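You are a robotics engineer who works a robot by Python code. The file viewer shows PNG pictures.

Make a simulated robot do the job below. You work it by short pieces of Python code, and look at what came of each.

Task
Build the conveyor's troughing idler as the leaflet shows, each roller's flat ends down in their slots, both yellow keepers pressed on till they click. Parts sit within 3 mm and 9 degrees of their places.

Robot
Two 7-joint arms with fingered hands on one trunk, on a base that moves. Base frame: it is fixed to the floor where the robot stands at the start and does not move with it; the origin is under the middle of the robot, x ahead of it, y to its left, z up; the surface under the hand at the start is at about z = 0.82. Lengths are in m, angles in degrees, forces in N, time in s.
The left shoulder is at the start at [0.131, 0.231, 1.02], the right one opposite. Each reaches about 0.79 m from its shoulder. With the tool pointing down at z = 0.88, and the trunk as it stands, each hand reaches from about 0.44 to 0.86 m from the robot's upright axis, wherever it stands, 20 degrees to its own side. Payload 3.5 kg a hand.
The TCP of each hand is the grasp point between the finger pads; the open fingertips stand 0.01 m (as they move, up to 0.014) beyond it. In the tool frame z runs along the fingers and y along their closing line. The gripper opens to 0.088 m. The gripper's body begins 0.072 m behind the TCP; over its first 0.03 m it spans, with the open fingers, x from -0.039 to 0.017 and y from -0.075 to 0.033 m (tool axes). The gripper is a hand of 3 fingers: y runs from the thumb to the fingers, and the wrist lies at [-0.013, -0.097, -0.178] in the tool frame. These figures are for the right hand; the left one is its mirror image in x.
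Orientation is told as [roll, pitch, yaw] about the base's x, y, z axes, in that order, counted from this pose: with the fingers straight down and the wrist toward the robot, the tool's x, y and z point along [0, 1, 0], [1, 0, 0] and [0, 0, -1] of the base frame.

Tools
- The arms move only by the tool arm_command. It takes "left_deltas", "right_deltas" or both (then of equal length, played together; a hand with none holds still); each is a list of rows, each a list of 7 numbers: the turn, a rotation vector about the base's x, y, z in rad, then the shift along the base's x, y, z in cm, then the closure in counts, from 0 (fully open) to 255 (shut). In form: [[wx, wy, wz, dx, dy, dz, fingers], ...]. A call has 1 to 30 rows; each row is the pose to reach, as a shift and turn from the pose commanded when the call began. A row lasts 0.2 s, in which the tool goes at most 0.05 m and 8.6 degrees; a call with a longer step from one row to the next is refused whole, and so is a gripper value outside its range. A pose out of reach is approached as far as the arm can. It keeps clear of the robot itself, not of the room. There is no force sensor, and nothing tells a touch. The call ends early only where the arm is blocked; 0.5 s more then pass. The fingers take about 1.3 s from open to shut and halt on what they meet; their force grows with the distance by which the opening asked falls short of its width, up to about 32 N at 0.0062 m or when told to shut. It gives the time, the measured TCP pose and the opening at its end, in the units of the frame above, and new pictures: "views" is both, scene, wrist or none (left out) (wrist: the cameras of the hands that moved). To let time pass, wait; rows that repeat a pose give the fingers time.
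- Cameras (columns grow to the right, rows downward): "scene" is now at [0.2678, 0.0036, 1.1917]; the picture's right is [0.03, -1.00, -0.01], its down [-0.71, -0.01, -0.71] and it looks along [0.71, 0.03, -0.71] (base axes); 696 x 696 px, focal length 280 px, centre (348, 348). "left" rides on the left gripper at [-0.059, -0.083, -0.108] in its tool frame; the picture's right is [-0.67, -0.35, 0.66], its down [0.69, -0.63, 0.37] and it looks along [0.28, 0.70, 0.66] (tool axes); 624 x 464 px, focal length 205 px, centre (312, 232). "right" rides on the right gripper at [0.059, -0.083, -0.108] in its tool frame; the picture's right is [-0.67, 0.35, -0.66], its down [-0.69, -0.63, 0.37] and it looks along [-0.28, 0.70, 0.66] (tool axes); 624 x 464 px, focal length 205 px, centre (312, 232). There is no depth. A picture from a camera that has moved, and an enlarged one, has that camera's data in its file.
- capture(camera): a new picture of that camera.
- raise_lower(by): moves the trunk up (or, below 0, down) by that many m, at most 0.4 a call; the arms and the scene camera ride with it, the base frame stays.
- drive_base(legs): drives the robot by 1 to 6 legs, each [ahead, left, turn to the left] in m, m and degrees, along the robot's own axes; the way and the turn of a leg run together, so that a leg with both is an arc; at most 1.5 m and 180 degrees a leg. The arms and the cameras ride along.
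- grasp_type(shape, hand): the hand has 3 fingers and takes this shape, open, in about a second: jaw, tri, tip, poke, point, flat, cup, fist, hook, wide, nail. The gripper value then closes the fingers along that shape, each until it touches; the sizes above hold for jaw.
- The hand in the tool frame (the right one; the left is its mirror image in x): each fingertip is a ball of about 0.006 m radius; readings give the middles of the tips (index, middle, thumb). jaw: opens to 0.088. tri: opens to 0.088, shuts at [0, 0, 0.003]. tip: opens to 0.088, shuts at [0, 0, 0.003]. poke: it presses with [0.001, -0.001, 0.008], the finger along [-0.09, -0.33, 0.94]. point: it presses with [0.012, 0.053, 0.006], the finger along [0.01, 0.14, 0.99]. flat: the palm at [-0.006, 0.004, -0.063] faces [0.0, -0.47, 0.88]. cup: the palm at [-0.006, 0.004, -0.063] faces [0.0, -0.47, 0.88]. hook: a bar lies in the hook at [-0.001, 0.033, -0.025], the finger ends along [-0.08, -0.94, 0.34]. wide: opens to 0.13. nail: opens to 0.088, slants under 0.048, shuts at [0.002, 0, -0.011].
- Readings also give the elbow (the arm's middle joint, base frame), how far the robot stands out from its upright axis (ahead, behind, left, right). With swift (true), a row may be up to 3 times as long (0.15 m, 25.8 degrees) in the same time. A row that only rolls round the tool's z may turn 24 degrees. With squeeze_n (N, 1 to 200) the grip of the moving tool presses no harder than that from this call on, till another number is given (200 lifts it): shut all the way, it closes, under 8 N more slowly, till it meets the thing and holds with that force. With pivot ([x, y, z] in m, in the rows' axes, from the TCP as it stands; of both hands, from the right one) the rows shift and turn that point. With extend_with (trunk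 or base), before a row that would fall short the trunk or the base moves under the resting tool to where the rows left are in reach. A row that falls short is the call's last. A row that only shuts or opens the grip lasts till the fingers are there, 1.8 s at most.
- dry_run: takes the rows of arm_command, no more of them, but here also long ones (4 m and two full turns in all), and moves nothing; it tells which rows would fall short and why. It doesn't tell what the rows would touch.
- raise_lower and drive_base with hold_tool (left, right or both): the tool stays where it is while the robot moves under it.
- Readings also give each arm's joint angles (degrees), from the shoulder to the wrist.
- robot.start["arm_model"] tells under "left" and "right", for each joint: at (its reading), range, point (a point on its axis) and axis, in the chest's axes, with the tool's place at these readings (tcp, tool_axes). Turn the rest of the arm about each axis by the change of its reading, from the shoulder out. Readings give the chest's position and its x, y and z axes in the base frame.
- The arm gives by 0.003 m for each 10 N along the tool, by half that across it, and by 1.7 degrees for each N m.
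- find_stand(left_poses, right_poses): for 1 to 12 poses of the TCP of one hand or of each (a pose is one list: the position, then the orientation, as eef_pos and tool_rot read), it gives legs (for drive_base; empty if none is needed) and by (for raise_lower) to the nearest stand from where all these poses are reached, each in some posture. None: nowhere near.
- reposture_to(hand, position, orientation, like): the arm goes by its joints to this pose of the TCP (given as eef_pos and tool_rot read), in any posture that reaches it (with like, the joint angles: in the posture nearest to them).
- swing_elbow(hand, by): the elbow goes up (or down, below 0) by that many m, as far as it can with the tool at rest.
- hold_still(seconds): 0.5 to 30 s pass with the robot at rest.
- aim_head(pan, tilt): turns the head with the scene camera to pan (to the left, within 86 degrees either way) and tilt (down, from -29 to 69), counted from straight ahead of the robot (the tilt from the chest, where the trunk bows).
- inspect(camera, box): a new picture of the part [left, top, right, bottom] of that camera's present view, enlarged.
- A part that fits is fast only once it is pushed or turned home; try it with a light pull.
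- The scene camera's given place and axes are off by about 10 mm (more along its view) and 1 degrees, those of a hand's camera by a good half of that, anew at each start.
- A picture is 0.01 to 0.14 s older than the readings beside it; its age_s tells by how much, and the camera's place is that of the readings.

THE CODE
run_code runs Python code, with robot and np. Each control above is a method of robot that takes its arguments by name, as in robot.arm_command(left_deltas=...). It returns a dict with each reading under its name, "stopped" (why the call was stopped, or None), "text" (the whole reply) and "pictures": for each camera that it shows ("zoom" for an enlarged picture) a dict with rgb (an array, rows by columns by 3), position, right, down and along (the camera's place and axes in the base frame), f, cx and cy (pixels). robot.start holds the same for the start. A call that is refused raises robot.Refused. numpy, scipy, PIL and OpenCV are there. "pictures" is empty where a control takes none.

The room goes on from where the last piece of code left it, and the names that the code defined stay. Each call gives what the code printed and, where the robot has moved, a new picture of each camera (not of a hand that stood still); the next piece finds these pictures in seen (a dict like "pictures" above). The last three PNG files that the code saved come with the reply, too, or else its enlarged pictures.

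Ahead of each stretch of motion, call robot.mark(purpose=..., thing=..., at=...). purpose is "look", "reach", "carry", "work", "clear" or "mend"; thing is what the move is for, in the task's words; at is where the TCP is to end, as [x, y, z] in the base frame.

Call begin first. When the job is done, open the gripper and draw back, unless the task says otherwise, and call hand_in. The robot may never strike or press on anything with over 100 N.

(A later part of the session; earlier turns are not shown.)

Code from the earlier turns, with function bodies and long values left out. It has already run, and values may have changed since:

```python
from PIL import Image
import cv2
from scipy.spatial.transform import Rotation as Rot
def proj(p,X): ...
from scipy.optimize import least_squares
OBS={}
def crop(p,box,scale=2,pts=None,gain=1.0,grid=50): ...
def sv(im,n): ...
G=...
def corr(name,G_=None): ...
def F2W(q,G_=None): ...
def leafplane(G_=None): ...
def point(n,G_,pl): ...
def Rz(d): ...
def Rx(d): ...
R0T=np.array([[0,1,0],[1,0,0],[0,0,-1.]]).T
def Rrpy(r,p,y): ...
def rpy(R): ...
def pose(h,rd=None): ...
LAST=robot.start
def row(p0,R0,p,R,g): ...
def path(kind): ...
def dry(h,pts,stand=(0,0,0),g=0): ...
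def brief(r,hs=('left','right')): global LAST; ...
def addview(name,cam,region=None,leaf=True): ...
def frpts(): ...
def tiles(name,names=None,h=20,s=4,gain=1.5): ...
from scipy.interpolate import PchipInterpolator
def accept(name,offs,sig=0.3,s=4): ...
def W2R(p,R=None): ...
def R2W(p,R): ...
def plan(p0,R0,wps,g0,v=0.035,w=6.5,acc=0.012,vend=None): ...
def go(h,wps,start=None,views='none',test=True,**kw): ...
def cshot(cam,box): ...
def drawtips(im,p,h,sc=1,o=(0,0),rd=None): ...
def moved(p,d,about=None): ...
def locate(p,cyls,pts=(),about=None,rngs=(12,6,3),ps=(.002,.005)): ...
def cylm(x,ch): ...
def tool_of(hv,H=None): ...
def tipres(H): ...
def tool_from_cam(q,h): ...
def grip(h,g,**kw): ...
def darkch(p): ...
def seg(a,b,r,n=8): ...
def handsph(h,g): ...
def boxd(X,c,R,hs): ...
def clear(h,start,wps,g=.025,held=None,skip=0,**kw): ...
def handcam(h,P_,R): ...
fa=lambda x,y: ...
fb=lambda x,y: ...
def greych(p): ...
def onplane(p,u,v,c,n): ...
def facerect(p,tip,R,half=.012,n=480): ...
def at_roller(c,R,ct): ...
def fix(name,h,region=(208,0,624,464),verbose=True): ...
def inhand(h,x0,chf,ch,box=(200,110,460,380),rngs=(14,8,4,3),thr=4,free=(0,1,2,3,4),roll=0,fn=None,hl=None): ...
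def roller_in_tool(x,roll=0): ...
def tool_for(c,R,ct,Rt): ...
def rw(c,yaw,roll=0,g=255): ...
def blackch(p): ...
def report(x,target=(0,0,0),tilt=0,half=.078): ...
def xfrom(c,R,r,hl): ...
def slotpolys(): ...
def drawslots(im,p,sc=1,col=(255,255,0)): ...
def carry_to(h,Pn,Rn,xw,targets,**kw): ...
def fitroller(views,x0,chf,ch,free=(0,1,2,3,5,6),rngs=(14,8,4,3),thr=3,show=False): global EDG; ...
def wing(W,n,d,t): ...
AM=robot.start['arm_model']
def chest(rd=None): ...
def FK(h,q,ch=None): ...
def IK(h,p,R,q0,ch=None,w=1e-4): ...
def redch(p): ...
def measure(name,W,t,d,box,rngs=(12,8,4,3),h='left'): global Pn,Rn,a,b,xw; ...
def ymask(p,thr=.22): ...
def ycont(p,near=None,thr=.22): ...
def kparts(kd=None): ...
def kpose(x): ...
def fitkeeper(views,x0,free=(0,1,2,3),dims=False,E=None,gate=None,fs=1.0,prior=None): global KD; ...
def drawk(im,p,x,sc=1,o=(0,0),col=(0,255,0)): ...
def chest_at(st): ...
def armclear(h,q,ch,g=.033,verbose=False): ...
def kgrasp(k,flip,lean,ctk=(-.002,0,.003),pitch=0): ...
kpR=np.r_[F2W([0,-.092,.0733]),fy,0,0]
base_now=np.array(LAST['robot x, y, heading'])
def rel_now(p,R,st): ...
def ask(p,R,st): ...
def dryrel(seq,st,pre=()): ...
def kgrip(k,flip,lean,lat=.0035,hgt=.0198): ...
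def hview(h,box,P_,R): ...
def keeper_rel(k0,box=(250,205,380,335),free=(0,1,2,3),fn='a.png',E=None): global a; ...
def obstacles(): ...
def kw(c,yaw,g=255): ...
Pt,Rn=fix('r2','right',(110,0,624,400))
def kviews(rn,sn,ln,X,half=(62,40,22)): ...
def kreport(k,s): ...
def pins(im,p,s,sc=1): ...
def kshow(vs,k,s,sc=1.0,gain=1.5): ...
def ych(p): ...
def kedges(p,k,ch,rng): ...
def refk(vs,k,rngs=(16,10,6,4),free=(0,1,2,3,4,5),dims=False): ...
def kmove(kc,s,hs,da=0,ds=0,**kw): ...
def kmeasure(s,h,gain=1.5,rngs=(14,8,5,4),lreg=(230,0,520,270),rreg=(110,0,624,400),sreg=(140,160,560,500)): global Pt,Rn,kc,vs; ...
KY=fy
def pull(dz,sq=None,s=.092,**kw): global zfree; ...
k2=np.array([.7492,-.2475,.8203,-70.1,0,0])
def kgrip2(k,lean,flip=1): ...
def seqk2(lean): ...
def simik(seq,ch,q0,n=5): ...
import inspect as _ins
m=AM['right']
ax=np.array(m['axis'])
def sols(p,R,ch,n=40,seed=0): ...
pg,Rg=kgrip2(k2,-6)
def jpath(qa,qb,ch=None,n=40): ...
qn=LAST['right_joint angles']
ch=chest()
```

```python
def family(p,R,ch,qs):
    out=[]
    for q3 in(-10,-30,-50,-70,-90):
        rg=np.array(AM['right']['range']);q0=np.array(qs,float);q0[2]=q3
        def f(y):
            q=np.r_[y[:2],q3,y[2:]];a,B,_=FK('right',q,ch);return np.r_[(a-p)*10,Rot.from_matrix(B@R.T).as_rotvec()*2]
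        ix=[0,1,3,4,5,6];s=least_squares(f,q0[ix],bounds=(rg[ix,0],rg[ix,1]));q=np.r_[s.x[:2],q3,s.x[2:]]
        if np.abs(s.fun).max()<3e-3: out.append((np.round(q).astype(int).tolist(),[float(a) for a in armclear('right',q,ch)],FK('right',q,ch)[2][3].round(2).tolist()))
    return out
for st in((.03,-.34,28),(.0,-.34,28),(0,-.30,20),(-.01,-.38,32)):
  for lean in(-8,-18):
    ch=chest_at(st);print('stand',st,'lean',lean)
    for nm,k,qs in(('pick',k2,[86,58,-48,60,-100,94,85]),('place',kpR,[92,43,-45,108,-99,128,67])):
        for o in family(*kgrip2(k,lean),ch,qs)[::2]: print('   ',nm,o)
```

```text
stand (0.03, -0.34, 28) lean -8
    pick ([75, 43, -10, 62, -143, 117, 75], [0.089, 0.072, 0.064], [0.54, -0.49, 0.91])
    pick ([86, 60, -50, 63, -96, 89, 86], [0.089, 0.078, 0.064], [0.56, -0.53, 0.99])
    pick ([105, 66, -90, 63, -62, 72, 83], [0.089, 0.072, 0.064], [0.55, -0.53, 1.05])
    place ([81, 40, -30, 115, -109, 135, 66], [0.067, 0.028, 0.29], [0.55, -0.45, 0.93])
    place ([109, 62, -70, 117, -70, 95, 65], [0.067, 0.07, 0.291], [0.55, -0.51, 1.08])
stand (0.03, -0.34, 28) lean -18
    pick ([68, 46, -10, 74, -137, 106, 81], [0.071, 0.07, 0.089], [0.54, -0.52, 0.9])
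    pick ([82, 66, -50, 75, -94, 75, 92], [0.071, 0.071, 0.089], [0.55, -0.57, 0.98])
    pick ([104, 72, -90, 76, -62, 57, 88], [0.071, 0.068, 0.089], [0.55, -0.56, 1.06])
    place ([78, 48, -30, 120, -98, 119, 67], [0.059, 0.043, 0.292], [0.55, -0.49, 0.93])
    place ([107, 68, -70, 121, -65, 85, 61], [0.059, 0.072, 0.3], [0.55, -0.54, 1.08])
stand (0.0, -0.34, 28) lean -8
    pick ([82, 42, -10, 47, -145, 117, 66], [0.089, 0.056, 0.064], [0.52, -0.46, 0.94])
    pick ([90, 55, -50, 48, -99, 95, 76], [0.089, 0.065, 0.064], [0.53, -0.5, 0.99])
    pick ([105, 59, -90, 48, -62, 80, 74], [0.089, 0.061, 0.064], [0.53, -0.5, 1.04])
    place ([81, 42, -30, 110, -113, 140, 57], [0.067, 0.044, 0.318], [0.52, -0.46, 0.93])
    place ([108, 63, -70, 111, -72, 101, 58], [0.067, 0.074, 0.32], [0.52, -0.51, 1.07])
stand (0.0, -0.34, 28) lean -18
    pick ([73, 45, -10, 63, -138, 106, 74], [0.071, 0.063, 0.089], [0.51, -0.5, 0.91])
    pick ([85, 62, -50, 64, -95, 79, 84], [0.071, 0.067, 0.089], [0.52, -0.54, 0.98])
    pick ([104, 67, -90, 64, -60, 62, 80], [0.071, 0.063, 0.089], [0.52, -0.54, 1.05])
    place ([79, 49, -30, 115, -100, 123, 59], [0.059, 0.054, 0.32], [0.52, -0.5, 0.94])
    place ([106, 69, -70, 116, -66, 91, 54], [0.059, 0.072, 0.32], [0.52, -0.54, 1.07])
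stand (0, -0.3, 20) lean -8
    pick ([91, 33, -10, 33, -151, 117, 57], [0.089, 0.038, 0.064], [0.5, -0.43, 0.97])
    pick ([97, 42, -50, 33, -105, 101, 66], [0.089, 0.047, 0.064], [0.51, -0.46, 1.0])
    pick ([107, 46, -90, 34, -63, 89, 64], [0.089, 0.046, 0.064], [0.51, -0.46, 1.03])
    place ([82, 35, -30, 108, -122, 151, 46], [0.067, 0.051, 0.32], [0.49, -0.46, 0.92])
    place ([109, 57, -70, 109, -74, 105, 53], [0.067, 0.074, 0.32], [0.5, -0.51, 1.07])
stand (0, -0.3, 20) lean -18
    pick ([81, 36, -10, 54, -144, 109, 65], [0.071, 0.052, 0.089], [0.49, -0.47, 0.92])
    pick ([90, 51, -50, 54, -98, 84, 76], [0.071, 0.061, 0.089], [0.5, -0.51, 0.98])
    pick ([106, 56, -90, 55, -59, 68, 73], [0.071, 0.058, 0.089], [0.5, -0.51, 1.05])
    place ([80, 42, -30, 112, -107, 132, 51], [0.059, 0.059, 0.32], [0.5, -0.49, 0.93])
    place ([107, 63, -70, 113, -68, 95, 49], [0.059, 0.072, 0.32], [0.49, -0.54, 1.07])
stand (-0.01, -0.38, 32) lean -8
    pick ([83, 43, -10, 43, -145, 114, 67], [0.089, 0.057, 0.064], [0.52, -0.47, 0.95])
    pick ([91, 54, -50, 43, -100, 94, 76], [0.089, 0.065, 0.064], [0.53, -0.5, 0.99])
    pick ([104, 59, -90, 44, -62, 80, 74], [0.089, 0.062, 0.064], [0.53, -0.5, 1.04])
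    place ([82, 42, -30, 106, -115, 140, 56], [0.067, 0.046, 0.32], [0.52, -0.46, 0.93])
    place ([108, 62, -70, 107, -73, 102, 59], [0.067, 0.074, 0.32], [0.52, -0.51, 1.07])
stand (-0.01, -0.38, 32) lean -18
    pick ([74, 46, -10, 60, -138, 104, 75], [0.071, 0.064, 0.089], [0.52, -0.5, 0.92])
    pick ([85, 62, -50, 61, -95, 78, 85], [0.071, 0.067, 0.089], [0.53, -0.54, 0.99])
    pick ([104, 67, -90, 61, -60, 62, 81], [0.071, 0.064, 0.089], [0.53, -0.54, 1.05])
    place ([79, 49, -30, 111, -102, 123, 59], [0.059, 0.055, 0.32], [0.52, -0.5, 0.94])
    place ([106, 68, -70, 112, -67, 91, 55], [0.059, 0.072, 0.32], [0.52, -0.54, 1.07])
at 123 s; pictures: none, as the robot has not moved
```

```python
LEAN=-15;ST=(-.01,-.34,26)
ch=chest();qn=np.array(LAST['right_joint angles'])
up=Pt-Rn[:,2]*.03+[0,0,.035]
qU,e=IK('right',up,Rn,qn,ch);print(qU.round(),e)
pB=np.array([.41,-.52,1.0]);RB=Rz(84)@Rx(LEAN)@R0T
for o in family(pB,RB,ch,[86,70,-50,90,-90,110,100]): print(o)
qB,e=IK('right',pB,RB,[90,80,-55,100,-80,105,100],ch);print(qB.round(),e)
def wristpath(qU,qB,PP,ts,n=9):
    f=PchipInterpolator(ts,np.array(PP));out=[];qs=[]
    for t in np.linspace(0,1,n+1)[1:]:
        q0=qU+(qB-qU)*t;p=f(t)
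        def fn(y):
            q=np.r_[y[:4],y[4:]];a,B,_=FK('right',q,ch);return np.r_[(a-p)*100,(q-q0)*np.array([.01]*4+[.03]*3)]
        s=least_squares(fn,q0);a,B,_=FK('right',s.x,ch);out.append((a,B));qs.append(s.x)
    return out,qs
W_,QS=wristpath(qU,qB,[up,[.39,-.17,1.045],[.42,-.36,1.06],pB],[0,.3,.65,1])
for (p,R),q in zip(W_,QS): print(p.round(3),np.round(rpy(R)),q.round(),R[:,2].round(2))
clear('right',(Pt,Rn),[(up,Rn,40)]+[(p,R,40) for p,R in W_],g=.037)
p0,R0_=pose('right');print(robot.dry_run(right_deltas=[row(p0,R0_,p,R,48) for p,R in [(up,Rn)]+W_])['text'])
```

```text
[ 117.   62.  -68.  134. -133.   78.  -88.] 7.02869965522335e-06
([58, 113, -30, 86, -64, 99, 63], [0.214, 0.371, 0.468], [0.09, -0.59, 1.11])
([80, 112, -50, 88, -67, 100, 64], [0.214, 0.371, 0.468], [0.09, -0.6, 1.11])
([101, 112, -70, 88, -69, 100, 64], [0.214, 0.371, 0.468], [0.09, -0.6, 1.11])
([121, 112, -90, 89, -71, 100, 65], [0.214, 0.371, 0.468], [0.09, -0.6, 1.1])
[ 36.  95.  13.  85. -93. 117.  68.] 7.773473368222206e-05
[ 0.377 -0.095  1.007] [ 46.  13. -12.] [ 110.   70.  -56.  136. -128.   83.  -71.] [-0.    0.74 -0.67]
[ 0.384 -0.137  1.034] [ 57.  28. -27.] [ 103.   77.  -44.  138. -123.   87.  -54.] [ 0.15  0.86 -0.49]
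[ 0.393 -0.185  1.047] [ 61.  45. -45.] [  95.   83.  -33.  138. -118.   92.  -36.] [ 0.37  0.86 -0.34]
[ 0.405 -0.245  1.054] [ 54.  62. -72.] [  86.   89.  -23.  135. -113.   97.  -19.] [ 0.62  0.74 -0.27]
[ 0.416 -0.309  1.059] [  13.   73. -136.] [  77.   94.  -14.  129. -109.  102.   -2.] [ 0.83  0.49 -0.28]
[ 0.42  -0.368  1.06 ] [-32.  63. 157.] [  67.   98.   -6.  121. -104.  106.   16.] [ 0.9   0.2  -0.39]
[ 0.42  -0.422  1.05 ] [-38.  42. 127.] [  57.   99.    2.  110. -100.  110.   33.] [ 0.81 -0.04 -0.58]
[ 0.417 -0.472  1.029] [-31.  20. 106.] [ 46.  98.   8.  98. -97. 114.  50.] [ 0.57 -0.14 -0.81]
[ 0.41 -0.52  1.  ] [-15.   0.  84.] [ 36.  95.  13.  85. -93. 117.  68.] [ 0.26 -0.03 -0.97]
290 {'beam': (np.float64(0.058), 0, 17), 'innerL': (np.float64(0.006), 0, 17), 'outerR': (np.float64(0.051), 108, 17), 'black': (np.float64(0.013), 0, 18), 'wingL': (np.float64(0.016), 0, 8), 'wingR': (np.float64(0.041), 83, 8)}
right hand would fall short: row 8, 9, 10 (row 8: joint 7 at its end (1 is at the shoulder); short by 0.027 m and 159.0 degrees; another posture of the arm reaches the last pose; with extend_with the robot looks for a place from which the rows are in reach)
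right fingertips at the last pose, as now bent (base frame): [[0.411, -0.479, 0.995], [0.424, -0.48, 0.998], [0.407, -0.564, 0.996]]
at 123 s; pictures: scene
```

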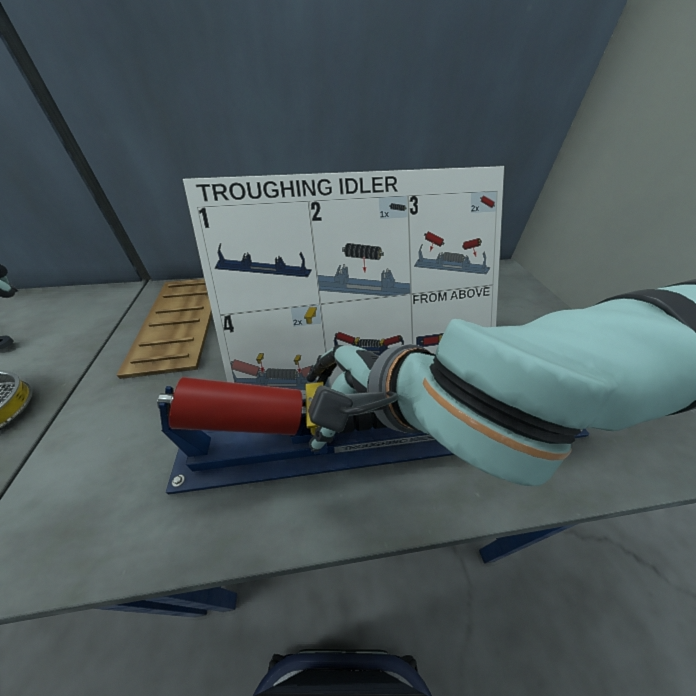

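```python
def unwrap(rows):
    rows=np.array(rows,float);prev=np.zeros(3)
    for r_ in rows:
        v=r_[:3];n=np.linalg.norm(v)
        if n>1e-6:
            c=[v*(1+2*np.pi*k/n) for k in(-2,-1,0,1)];r_[:3]=min(c,key=lambda x:np.linalg.norm(x-prev))
        prev=r_[:3].copy()
    return rows.tolist()
def densify(seq,start,maxdeg=25):
    out=[];p0,R0_=start
    for p,R in seq:
        v=Rot.from_matrix(R@R0_.T).as_rotvec();n=max(1,int(np.ceil(np.degrees(np.linalg.norm(v))/maxdeg)))
        for t in np.linspace(0,1,n+1)[1:]: out.append((p0+(p-p0)*t,Rot.from_rotvec(v*t).as_matrix()@R0_))
        p0,R0_=p,R
    return out
def dry2(seq,g=48):
    p0,R0_=pose('right');return robot.dry_run(right_deltas=unwrap([row(p0,R0_,p,R,g) for p,R in seq]))['text'].split('\n')[0][:300]
print(dry2([(up,Rn)]+W_))
for st in((-.01,-.34,26),(.01,-.34,26),(-.03,-.34,26),(-.01,-.31,22),(.0,-.30,20)):
    print(st,dry2([(up,Rn)]+W_+[rel_now(p,R,st) for p,R in seqk2(LEAN)]))
```

```text
every row is in reach
(-0.01, -0.34, 26) every row is in reach
(0.01, -0.34, 26) every row is in reach
(-0.03, -0.34, 26) every row is in reach
(-0.01, -0.31, 22) every row is in reach
(0.0, -0.3, 20) every row is in reach
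at 123 s; pictures: scene
```

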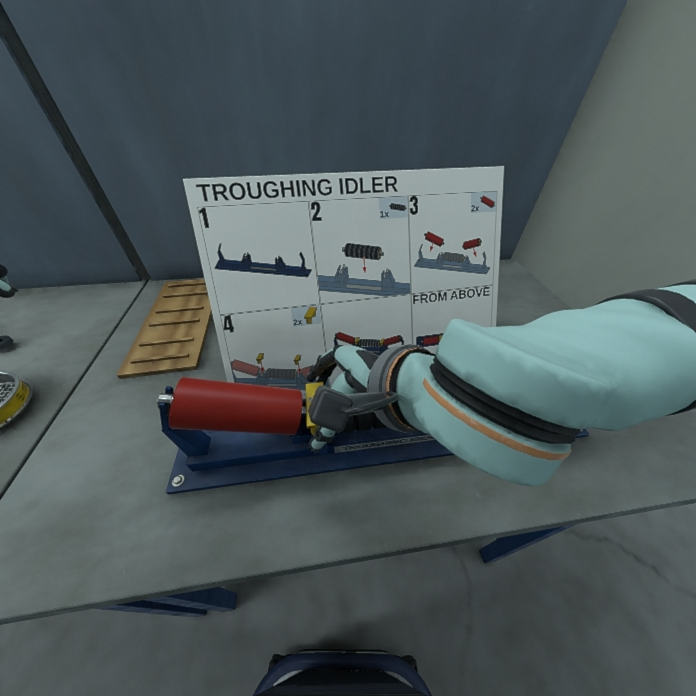

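```python
def plan(p0,R0,wps,g0,v=0.035,w=6.5,acc=0.012,vend=None):
    "wps: (p,R,g) in the readings' frame; smooth rows through them"
    K=np.array(unwrap([[0]*6+[g0]]+[row(p0,R0,p,R,g) for p,R,g in wps]),float)
    d=np.diff(K,axis=0);L=np.maximum(np.maximum(np.linalg.norm(d[:,3:6],axis=1)/100,np.degrees(np.linalg.norm(d[:,:3],axis=1))*v/w),1e-4)
    u=np.r_[0,np.cumsum(L)];f=PchipInterpolator(u,K) if len(K)>2 else (lambda t:K[0]+np.outer(np.atleast_1d(t)/u[-1],K[1]-K[0]))
    uu=np.linspace(0,u[-1],800);Q=f(uu);d=np.diff(Q,axis=0);Rq=Rot.from_rotvec(Q[:,:3]);da=np.degrees((Rq[1:]*Rq[:-1].inv()).magnitude())
    ds=np.maximum(np.maximum(np.linalg.norm(d[:,3:6],axis=1)/100,da*v/w),1e-8);s=np.r_[0,np.cumsum(ds)];sm=(s[1:]+s[:-1])/2
    vel=np.minimum(v,np.minimum(np.sqrt(2*acc*sm)+.002,np.sqrt(2*(vend or acc)*(s[-1]-sm))+.001))
    t=np.r_[0,np.cumsum(ds/vel)];n=int(np.ceil(t[-1]))
    rows=f(np.interp(np.arange(1,n+1)*t[-1]/n,t,uu));rows[:,6]=np.clip(np.round(rows[:,6]),0,255)
    return rows.tolist()
PL,RL_=pose('left')
def to_stand(p,R,st):
    Q=Rz(st[2]-base_now[2]);return Q@(p-[base_now[0],base_now[1],0])+[st[0],st[1],0],Q@R
for st in((-.01,-.34,26),(-.01,-.31,22),(0,-.30,20),(0.01,-.32,16),(0.02,-.32,12)):
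    hc=handcam('left',*to_stand(PL,RL_,st));print(st,hc['position'].round(3),proj(hc,kpR[:3]).round(),'left tcp',to_stand(PL,RL_,st)[0].round(3))
    for nm,k,qs in(('pick',k2,[86,58,-48,60,-100,94,85]),('place',kpR,[92,43,-45,108,-99,128,67])):
        for o in family(*kgrip2(k,LEAN),chest_at(st),qs)[1:4:2]: print('   ',nm,o)
W_,QS=wristpath(qU,qB,[up,[.39,-.19,1.045],[.425,-.45,1.055],[.43,-.53,1.02]],[0,.25,.65,1],n=12)
for i,((p,R),q) in enumerate(zip(W_,QS)): print(i,p.round(3),np.round(rpy(R)),q.round(),R[:,2].round(2))
wps=[(up,Rn,48)]+[(p,R,48) for p,R in W_[:8]]
rows=np.array(plan(Pt,Rn,wps,48,v=.03,w=8,acc=.012));print(len(rows));print(rows.round(2))
clear('right',(Pt,Rn),wps,g=.037)
```

```text
(-0.01, -0.34, 26) [0.14  0.069 1.159] [498.  49.] left tcp [0.227 0.12  1.049]
    pick ([84, 48, -30, 51, -119, 97, 74], [0.076, 0.061, 0.082], [0.51, -0.5, 0.96])
    pick ([97, 57, -70, 51, -79, 78, 77], [0.076, 0.062, 0.082], [0.51, -0.52, 1.02])
    place ([93, 57, -50, 110, -85, 110, 56], [0.062, 0.071, 0.32], [0.51, -0.52, 1.01])
    place ([122, 65, -90, 111, -57, 88, 47], [0.062, 0.073, 0.32], [0.49, -0.53, 1.12])
(-0.01, -0.31, 22) [0.168 0.087 1.159] [504.  47.] left tcp [0.258 0.132 1.049]
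    pick ([87, 44, -30, 46, -121, 99, 70], [0.076, 0.055, 0.082], [0.5, -0.48, 0.96])
    pick ([98, 53, -70, 47, -79, 81, 73], [0.076, 0.057, 0.082], [0.5, -0.5, 1.01])
    place ([93, 56, -50, 110, -86, 113, 53], [0.062, 0.073, 0.32], [0.5, -0.52, 1.01])
    place ([123, 65, -90, 111, -58, 90, 44], [0.062, 0.073, 0.32], [0.48, -0.53, 1.13])
(0, -0.3, 20) [0.192 0.091 1.159] [513.  48.] left tcp [0.284 0.132 1.049]
    pick ([86, 43, -30, 49, -122, 100, 71], [0.076, 0.057, 0.082], [0.5, -0.49, 0.96])
    pick ([98, 53, -70, 50, -80, 80, 74], [0.076, 0.058, 0.082], [0.51, -0.51, 1.01])
    place ([93, 54, -50, 112, -86, 112, 54], [0.062, 0.073, 0.32], [0.5, -0.52, 1.0])
    place ([124, 63, -90, 112, -57, 89, 44], [0.062, 0.073, 0.32], [0.48, -0.53, 1.13])
(0.01, -0.32, 16) [0.229 0.056 1.159] [502.  78.] left tcp [0.323 0.091 1.049]
    pick ([91, 34, -30, 42, -125, 99, 70], [0.076, 0.056, 0.082], [0.5, -0.48, 0.96])
    pick ([102, 42, -70, 43, -82, 81, 74], [0.076, 0.058, 0.082], [0.51, -0.5, 1.01])
    place ([96, 43, -50, 106, -91, 115, 54], [0.062, 0.071, 0.32], [0.5, -0.52, 0.99])
    place ([125, 53, -90, 106, -55, 88, 44], [0.062, 0.073, 0.32], [0.48, -0.53, 1.13])
(0.02, -0.32, 12) [0.264 0.04  1.159] [505.  95.] left tcp [0.361 0.069 1.049]
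    pick ([95, 27, -30, 36, -127, 99, 68], [0.076, 0.053, 0.082], [0.5, -0.48, 0.97])
    pick ([104, 35, -70, 37, -82, 82, 72], [0.076, 0.056, 0.082], [0.5, -0.5, 1.01])
    place ([97, 36, -50, 103, -94, 118, 53], [0.062, 0.071, 0.32], [0.5, -0.52, 0.99])
    place ([127, 47, -90, 103, -54, 88, 43], [0.062, 0.073, 0.32], [0.48, -0.53, 1.13])
0 [ 0.377 -0.101  1.004] [43.  8. -9.] [ 112.   71.  -59.  137. -129.   82.  -75.] [ 0.01  0.69 -0.72]
1 [ 0.383 -0.144  1.031] [ 52.  17. -23.] [ 107.   79.  -49.  140. -125.   85.  -62.] [ 0.14  0.8  -0.58]
2 [ 0.39  -0.19   1.045] [ 58.  28. -37.] [ 101.   87.  -41.  140. -122.   89.  -49.] [ 0.31  0.83 -0.47]
3 [ 0.398 -0.244  1.049] [ 59.  41. -55.] [  94.   94.  -33.  140. -118.   93.  -36.] [ 0.52  0.76 -0.39]
4 [ 0.407 -0.307  1.052] [ 55.  52. -79.] [  87.  102.  -27.  137. -114.   97.  -23.] [ 0.72  0.59 -0.35]
5 [ 0.416 -0.368  1.054] [  40.   63. -114.] [  79.  107.  -22.  130. -111.  100.  -10.] [ 0.87  0.35 -0.35]
6 [ 0.422 -0.421  1.055] [   9.   66. -164.] [  72.  110.  -17.  122. -108.  104.    3.] [ 0.91  0.1  -0.39]
7 [ 0.425 -0.456  1.055] [-19.  60. 152.] [  64.  109.  -11.  114. -105.  107.   16.] [ 0.88 -0.09 -0.47]
8 [ 0.427 -0.482  1.051] [-31.  47. 125.] [  56.  108.   -5.  105. -102.  110.   29.] [ 0.78 -0.22 -0.59]
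9 [ 0.429 -0.505  1.043] [-33.  30. 107.] [ 49. 104.   2.  96. -99. 112.  42.] [ 0.64 -0.25 -0.73]
10 [ 0.43  -0.522  1.033] [-29.  12.  93.] [ 43.  99.   9.  87. -96. 114.  55.] [ 0.49 -0.15 -0.86]
11 [ 0.43 -0.53  1.02] [-20.  -6.  82.] [ 41.  92.  14.  80. -93. 116.  67.] [ 0.35  0.05 -0.93]
27
[[  0.     0.     0.     0.01  -0.15   1.15  48.  ]
 [  0.     0.     0.     0.06  -0.66   3.58  48.  ]
 [  0.     0.    -0.     0.2   -1.77   6.33  48.  ]
 [  0.07   0.05  -0.1    0.46  -3.38   7.89  48.  ]
 [  0.15   0.09  -0.2    0.68  -4.7    8.76  48.  ]
 [  0.22   0.14  -0.31   0.92  -6.21   9.81  48.  ]
 [  0.3    0.18  -0.42   1.18  -7.88  11.01  48.  ]
 [  0.38   0.23  -0.53   1.44  -9.6   12.    48.  ]
 [  0.45   0.27  -0.63   1.7  -11.33  12.7   48.  ]
 [  0.52   0.32  -0.75   1.96 -13.1   13.26  48.  ]
 [  0.58   0.36  -0.86   2.23 -14.93  13.58  48.  ]
 [  0.64   0.4   -0.98   2.51 -16.84  13.74  48.  ]
 [  0.7    0.44  -1.1    2.8  -18.81  13.85  48.  ]
 [  0.76   0.47  -1.22   3.09 -20.81  13.95  48.  ]
 [  0.83   0.5   -1.34   3.38 -22.85  14.05  48.  ]
 [  0.89   0.53  -1.46   3.68 -24.89  14.14  48.  ]
 [  0.95   0.56  -1.58   3.96 -26.88  14.22  48.  ]
 [  1.02   0.59  -1.7    4.24 -28.83  14.29  48.  ]
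 [  1.08   0.61  -1.82   4.5  -30.74  14.35  48.  ]
 [  1.15   0.64  -1.93   4.75 -32.56  14.4   48.  ]
 [  1.23   0.67  -2.05   4.98 -34.31  14.45  48.  ]
 [  1.3    0.71  -2.16   5.19 -35.98  14.49  48.  ]
 [  1.38   0.74  -2.27   5.37 -37.5   14.51  48.  ]
 [  1.46   0.79  -2.37   5.51 -38.83  14.52  48.  ]
 [  1.54   0.84  -2.47   5.63 -40.03  14.53  48.  ]
 [  1.6    0.88  -2.55   5.7  -40.83  14.53  48.  ]
 [  1.63   0.89  -2.58   5.72 -41.14  14.53  48.  ]]
97 {'beam': (np.float64(0.058), 0, 17), 'innerL': (np.float64(0.006), 0, 17), 'outerR': (np.float64(0.046), 74, 17), 'black': (np.float64(0.013), 0, 18), 'wingL': (np.float64(0.016), 0, 8), 'wingR': (np.float64(0.035), 64, 17)}
at 123 s; pictures: none, as the robot has not moved
```

```python
W_,QS=wristpath(qU,qB,[up,[.39,-.19,1.052],[.425,-.45,1.065],[.43,-.53,1.02]],[0,.25,.65,1],n=12)
wps=[(up,Rn,48)]+[(p,R,48) for p,R in W_[:9]]
print(len(plan(Pt,Rn,wps,48,v=.03,w=8.2,acc=.012)))
if len(plan(Pt,Rn,wps,48,v=.03,w=8.2,acc=.012))>30: wps=wps[:-1]
clear('right',(Pt,Rn),wps,g=.037)
robot.mark(purpose='clear',thing='left yellow keeper',at=[float(a) for a in wps[-1][0]])
r=go('right',wps,start=(Pt,Rn),v=.03,w=8.2,acc=.012)
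```

```text
30
109 {'beam': (np.float64(0.058), 0, 17), 'innerL': (np.float64(0.006), 0, 17), 'outerR': (np.float64(0.055), 72, 17), 'black': (np.float64(0.013), 0, 18), 'wingL': (np.float64(0.016), 0, 8), 'wingR': (np.float64(0.044), 64, 17)}
rows 30
t 130.1 stopped None base [-0.071, -0.0766, -0.5] chest [-0.0023, -0.0782, 1.009]
right [0.4289, -0.4825, 1.0612] [-32.2, 47.3, 123.6] gap 0.0732 q [98.2, 110.1, -47.1, 106.8, -100.1, 107.0, 29.8] elbow [0.0939, -0.5946, 1.1099]
at 130 s; pictures: scene, right
```

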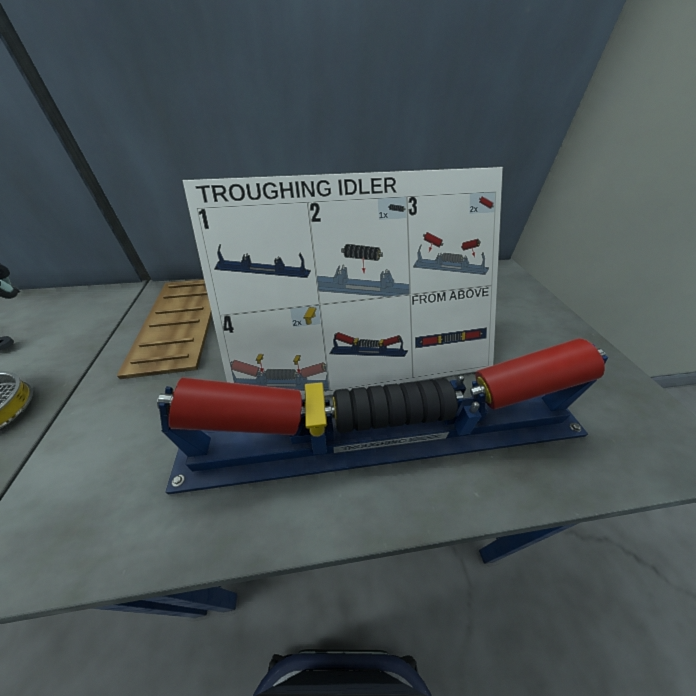

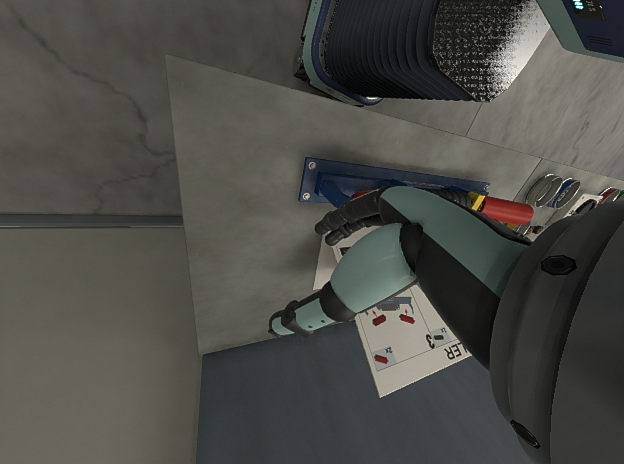

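```python
fix('s41','scene',(140,160,620,500));fix('l41','left',(230,0,560,270))
k=np.r_[F2W([0,.092,.0733]),KY,0,0];vs=kviews(None,'s41','l41',k[:3]+[0,0,.006],(66,30,36));kL_done=refk(vs,k,(10,6,4));kreport(kL_done,.092)
robot.mark(purpose='reach',thing='second yellow keeper',at=[.59,-.51,1.06])
r=robot.drive_base(legs=[[.031,-.244,20.5]]);brief(r);print(r['text'][:300])
```

```text
s41 67 66
scene dv [ 0.5487 -0.272   0.3293] [ 0.0158 -0.0044 -0.0069]
l41 69 68
fix l41 68 rms 0.14 dv [-1.1  0.4 -0.3] [0.3456 0.2302 1.0496] [ -0.13  -0.07 -30.17]
n [391, 167] med mm 0.1
front socket [-0.1  0.5  0.1] back socket [-0.1  0.1 -0.1] yaw,pitch,roll [-0.6  0.3  0.4]
t 132.1 stopped None base [0.0047, -0.3231, 20.5] chest [0.0668, -0.2957, 1.0092]
left [0.2835, 0.1157, 1.0493] [-0.3, -0.2, -9.6] gap 0.0846 q [83.1, 124.9, -32.9, 122.8, 150.2, -79.1, 27.0] elbow [-0.0824, 0.1845, 1.1467]
right [0.6139, -0.521, 1.0617] [-32.2, 47.5, 144.4] gap 0.0732 q [98.2, 110.0, -47.1, 106.9, -100.1, 106.9, 29.9] elbow [0.3415, -0.7453, 1.1148]
time: 132.1
left_eef_pos: [0.2835, 0.1157, 1.0493]
left_tool_rot: [-0.3, -0.2, -9.6]
left_finger_gap: 0.0846
left_shape: jaw
left_fingertips: [[-0.0044, 0.0493, 0.0019], [0.0087, 0.0509, 0.003], [-0.0004, -0.0502, 0.0011]]
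left_joint angles: [83.1, 124.9, -32.9, 122.8, 150.2, -79.1, 27.0]
left_elbow
at 132 s; pictures: scene, right, left, 1066_zoom.png, 1067_zoom.png, 1068_zoom.png
```

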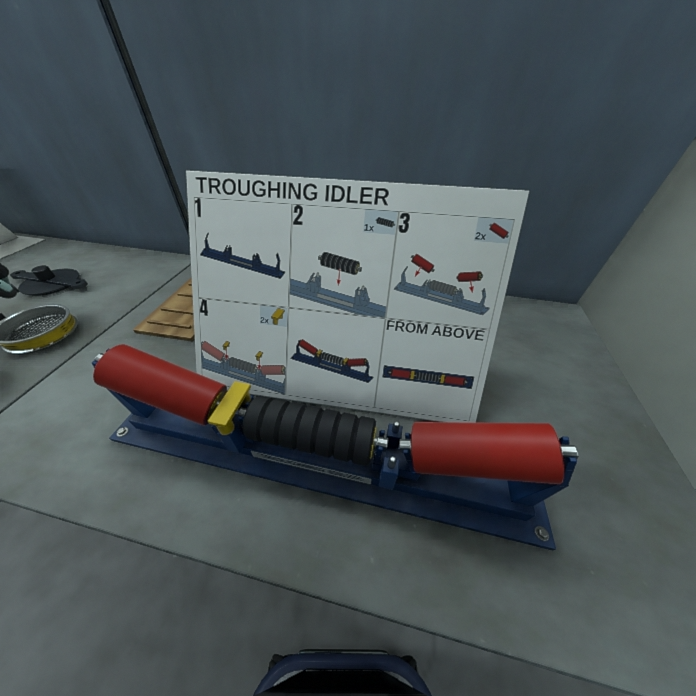

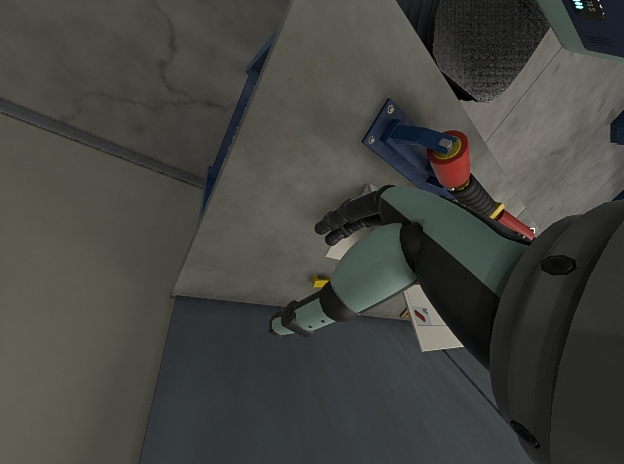

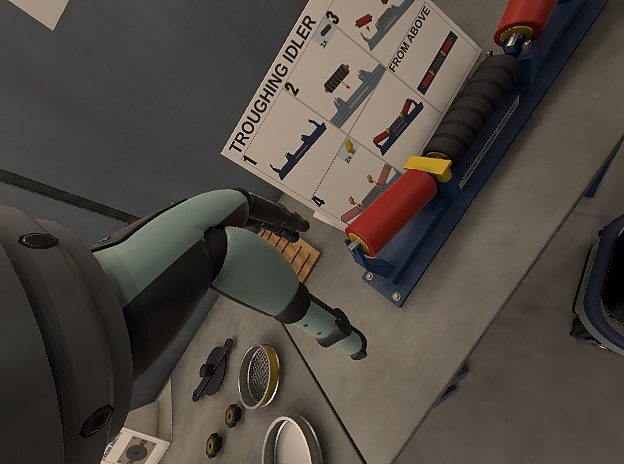

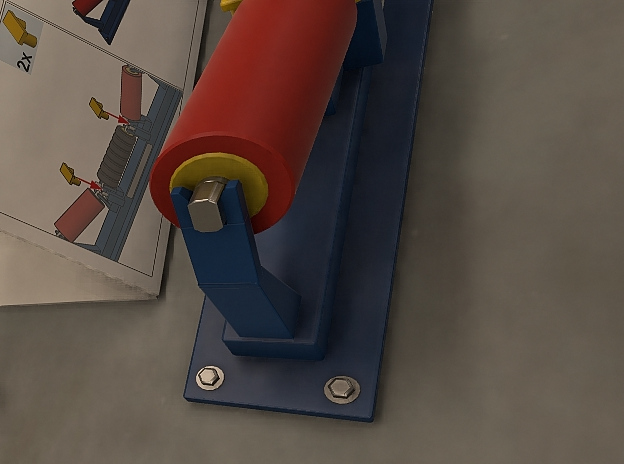

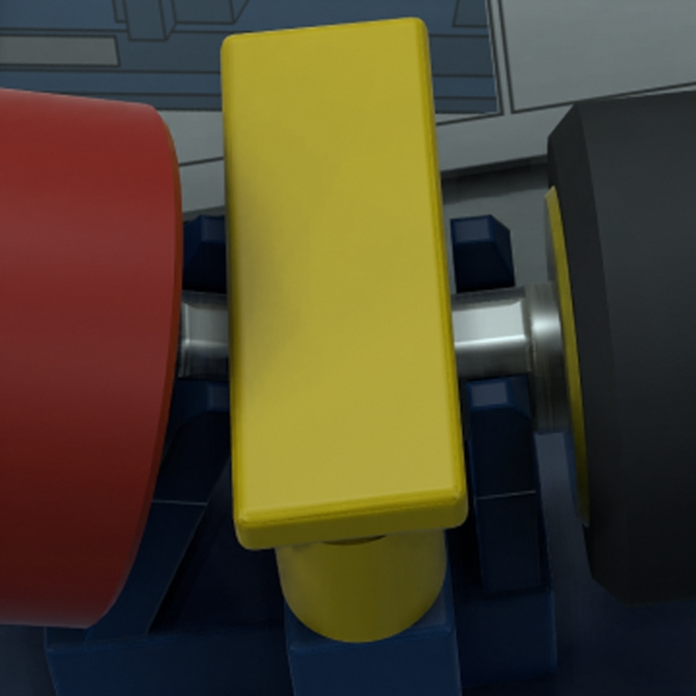

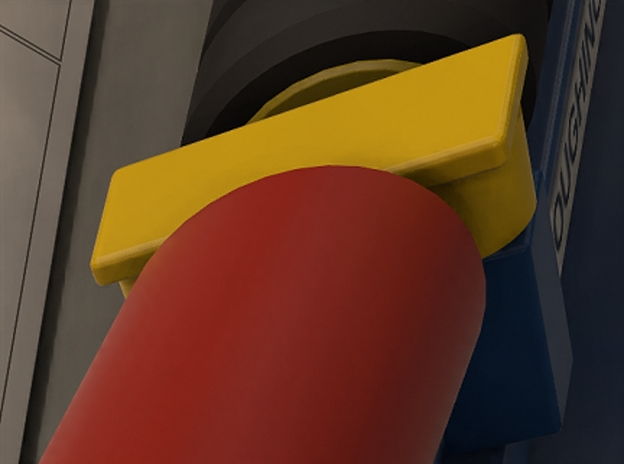

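```python
GRPID=2;G['grp'][2]=G['grp'][1].copy();base_now=np.array(LAST['robot x, y, heading'])
addview('s42','scene',(140,160,620,560));addview('l42','left',(200,0,560,270))
G['dv']['s42']=G['dv']['s41'].copy();G['dv']['l42']=G['dv']['l41'].copy()
pl=leafplane();D={}
for v in('s42','l42'):
    ns=[n for n in OBS if v in OBS[n] and n in G['lp']];D[v]=(np.array([point(n,G,pl) for n in ns]),np.array([OBS[n][v] for n in ns]))
def f(y):
    G['grp'][2]=y[:3];G['dv']['s42']=y[3:9];G['dv']['l42']=y[9:15]
    e=np.concatenate([((proj(corr(v),X)-ob[:,:2])/ob[:,2:]).ravel() for v,(X,ob) in D.items()])
    return np.r_[e/np.sqrt(np.sqrt(1+(e/2)**2)),y[3:]/np.array(([.0005]*3+[.001]*3)+([.0007]*3+[.002]*3))]
s=least_squares(f,np.r_[G['grp'][2],np.zeros(12)],x_scale=1e-3);f(s.x);print(np.round(s.x*1e3,2),np.sqrt((s.fun[:-12]**2).mean()))
Pt,Rn=R2W(*pose('right'));print(Pt,rpy(Rn))
u=proj(handcam('right',Pt,Rn),k2[:3]+[0,0,.012]);print(u)
a=hview('right',(u[0]-52,u[1]-39,u[0]+52,u[1]+39),Pt,Rn);im=crop(a,[0,0,700,700],1.4,gain=1.8,grid=0);drawk(im,a,k2,1.4);sv(im,'a.png')
sv(tiles('s42'),'b.png')
```

```text
s42 69 68
l42 65 63
[-0.51  0.56 -0.38  0.42  0.11 -0.07  0.12 -0.09 -0.09 -0.32  0.79  0.29  0.12 -1.87  1.3 ] 0.1736107551694897
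[ 0.6132 -0.5207  1.0617] [-32.2     47.5    144.3781]
[322.5922 281.2648]
at 132 s; pictures: a.png, b.png
```

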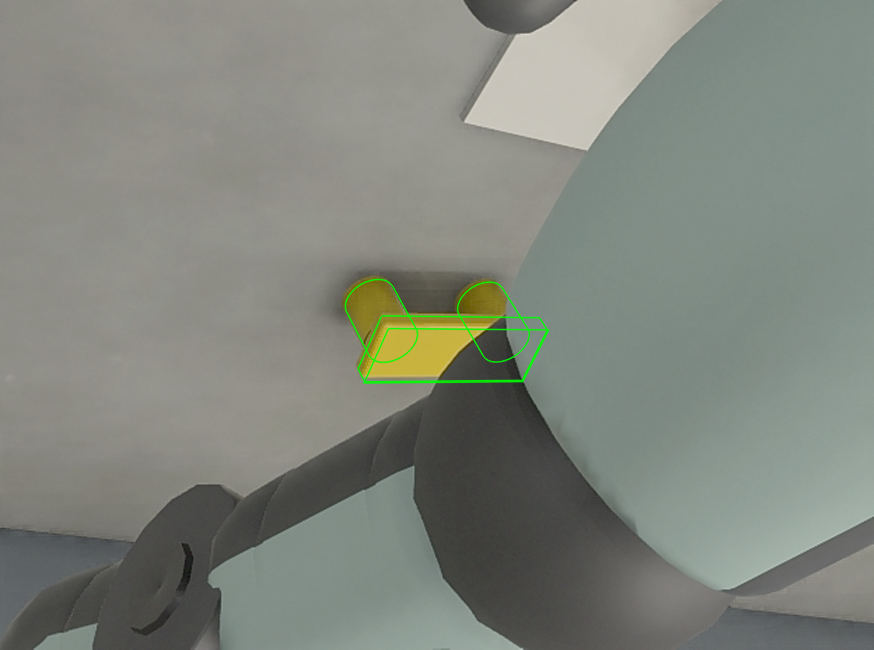

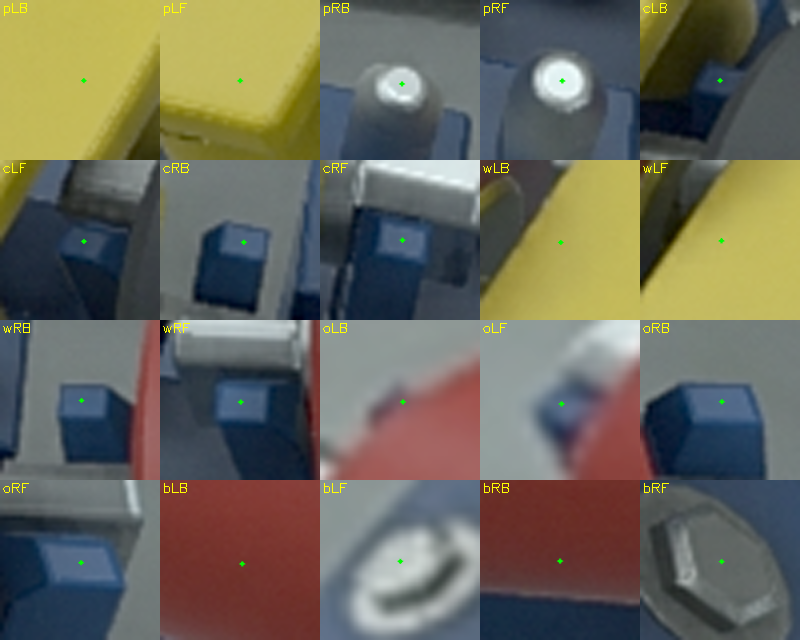

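```python
pg,Rg=kgrip2(k2,LEAN);pre=pg-Rg[:,2]*.032
def slerp(Ra,Rb,t): return Rot.from_rotvec(Rot.from_matrix(Rb@Ra.T).as_rotvec()*t).as_matrix()@Ra
wps=[(np.array([.675,-.44,.985]),slerp(Rn,Rg,.55),48),(np.array([.725,-.32,.905]),slerp(Rn,Rg,.93),48),(pre,Rg,48)]
for o in simik([(Pt,Rn)]+[w[:2] for w in wps]+[(pg,Rg)],chest(),LAST['right_joint angles']): print(o)
clear('right',(Pt,Rn),wps,g=.037);print(pg,pre,rpy(Rg))
p0,R0_=pose('right');print(dry2([W2R(*w[:2]) for w in wps]+[W2R(p,R) for p,R in seqk2(LEAN)[3:]]))
print(len(plan(Pt,Rn,wps,48,v=.03,w=7,acc=.01,vend=.005)))
```

```text
([94, 87, -51, 87, -98, 103, 57], [0.089, 0.175, 0.193, -0.0])
([92, 63, -51, 64, -97, 94, 75], [0.059, 0.087, 0.117, -0.0])
([95, 50, -53, 51, -98, 89, 77], [0.057, 0.053, 0.09, -0.0])
([93, 47, -53, 46, -98, 87, 74], [0.062, 0.055, 0.082, -0.0])
38 {'leaf': (np.float64(0.059), 37, 31), 'table': (np.float64(0.041), 37, 8)}
[ 0.7471 -0.2483  0.8423] [ 0.7393 -0.2511  0.8732] [-15.    0.  109.9]
every row is in reach
17
at 132 s; pictures: scene
```

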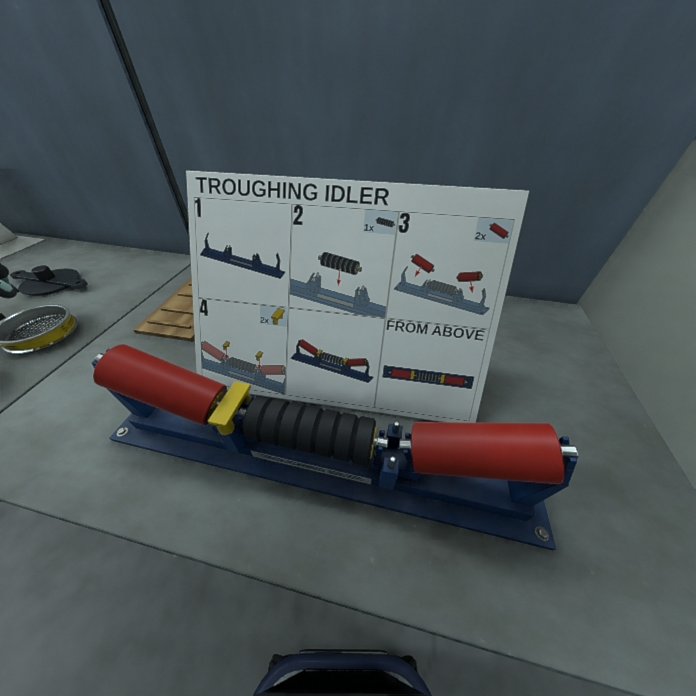

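```python
robot.mark(purpose='reach',thing='second yellow keeper',at=[float(a) for a in pg])
r=go('right',wps,start=(Pt,Rn),v=.03,w=7,acc=.01,vend=.005)
Pt,Rn=R2W(*pose('right'));print(Pt-pre,rpy(Rn))
u=proj(handcam('right',Pt,Rn),k2[:3]+[0,0,.012]);print(u)
k2b=keeper_rel(k2,box=(u[0]-68,u[1]-51,u[0]+68,u[1]+51),free=(0,1,3))
k2c=keeper_rel(k2,box=(u[0]-68,u[1]-51,u[0]+68,u[1]+51),free=(0,1,2,3),fn='b.png')
```

```text
rows 17
t 135.9 stopped None base [0.0045, -0.3228, 20.5] chest [0.0692, -0.2958, 1.0092]
right [0.7403, -0.2511, 0.873] [-14.9, -0.2, 110.1] gap 0.0732 q [94.9, 50.5, -51.9, 52.1, -98.5, 89.8, 78.0] elbow [0.5063, -0.5164, 1.0036]
[ 0.0004  0.0003 -0.0002] [-14.9     -0.2    110.0781]
[276.9924 279.0682]
keeper [  0.7476  -0.2475   0.8203 -70.0086   0.       0.    ] dims [28.  10.4  5.8  8.  18.3] med [np.float64(0.39)] [285]
index [-41.8 -12.1  49.4]  middle [-40.8   0.9  52.3]  thumb [43.2 -7.2 49.3]  
keeper [  0.7474  -0.2479   0.8207 -70.1384   0.       0.    ] dims [28.  10.4  5.8  8.  18.3] med [np.float64(0.37)] [285]
index [-42.1 -11.8  48.9]  middle [-41.1   1.2  51.9]  thumb [42.9 -6.8 48.9]
at 136 s; pictures: scene, right, a.png, b.png
```

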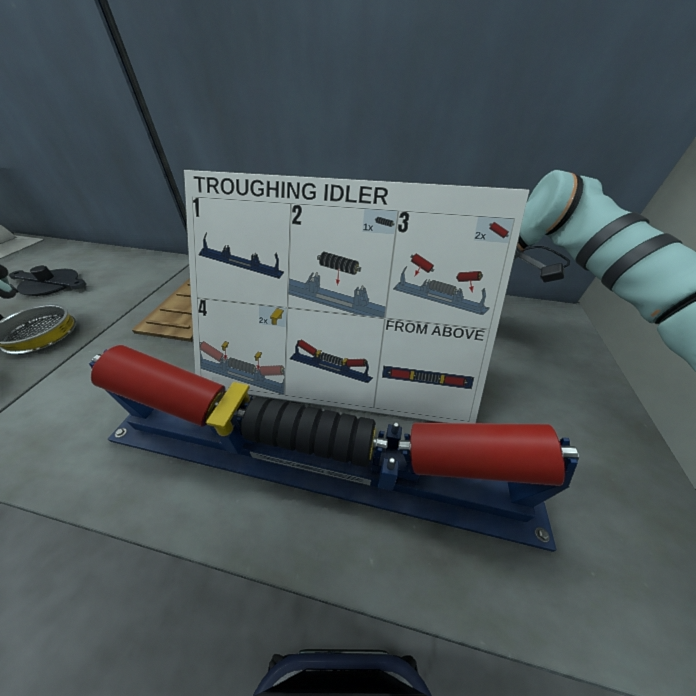

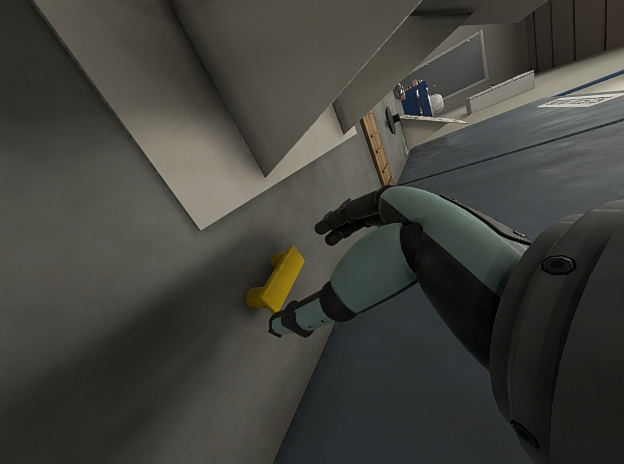

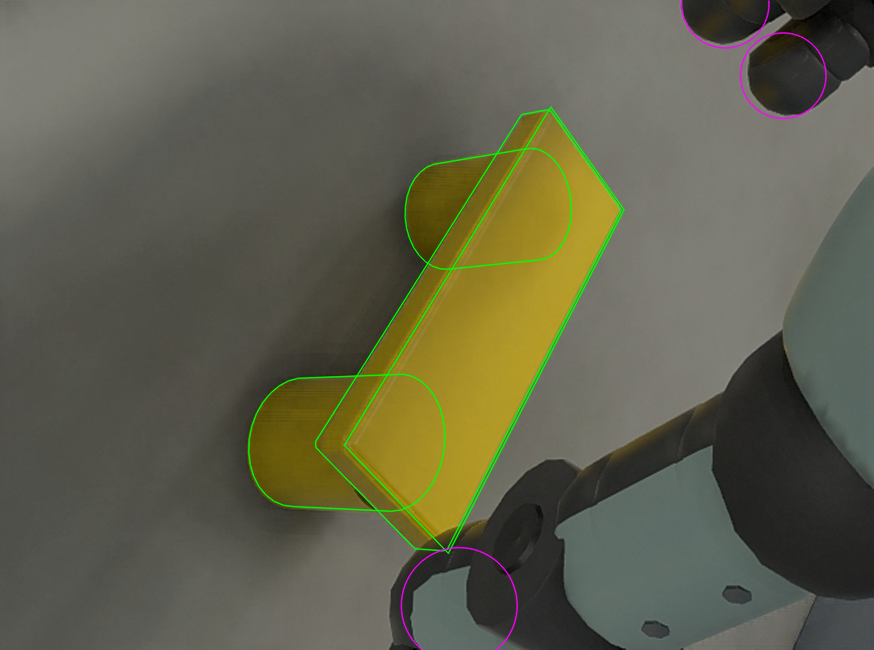

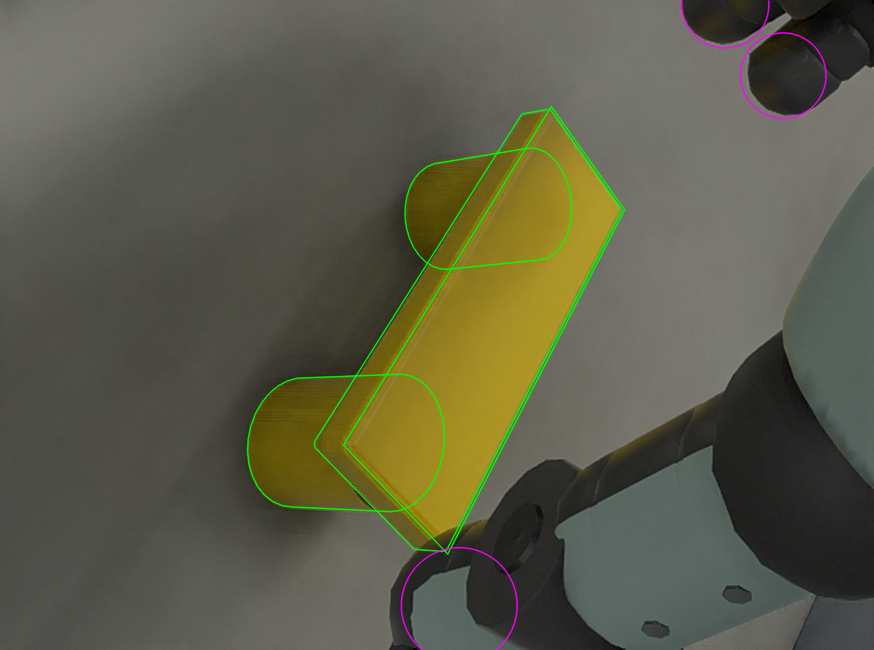

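```python
k2=k2b.copy();pg,Rg=kgrip2(k2,LEAN);pg=pg+[0,0,.0008]
r=go('right',[(pg,Rg,62)],start=(Pt,Rn),v=.012,acc=.005,vend=.003)
Pt,Rn=R2W(*pose('right'));print(Pt-pg,rpy(Rn))
u=proj(handcam('right',Pt,Rn),k2[:3]+[0,0,.012]);box=(u[0]-80,u[1]-60,u[0]+80,u[1]+60)
k2d=keeper_rel(k2,box=box,free=(0,1,3))
```

```text
rows 5
t 137.4 stopped None base [0.0045, -0.3228, 20.5] chest [0.0691, -0.2958, 1.0092]
right [0.7459, -0.2501, 0.8423] [-15.0, 0.2, 109.8] gap 0.0691 q [92.7, 48.7, -52.0, 50.2, -98.5, 86.9, 76.9] elbow [0.5077, -0.514, 0.9889]
[-0.0002 -0.0015 -0.0008] [-15.       0.2    109.7781]
keeper [  0.7478  -0.2495   0.8203 -70.137    0.       0.    ] dims [28.  10.4  5.8  8.  18.3] med [np.float64(0.52)] [262]
index [-40.3  -6.2  18.1]  middle [-39.1   7.   21.1]  thumb [39.5 -1.8 18.9]
at 137 s; pictures: scene, right, a.png
```

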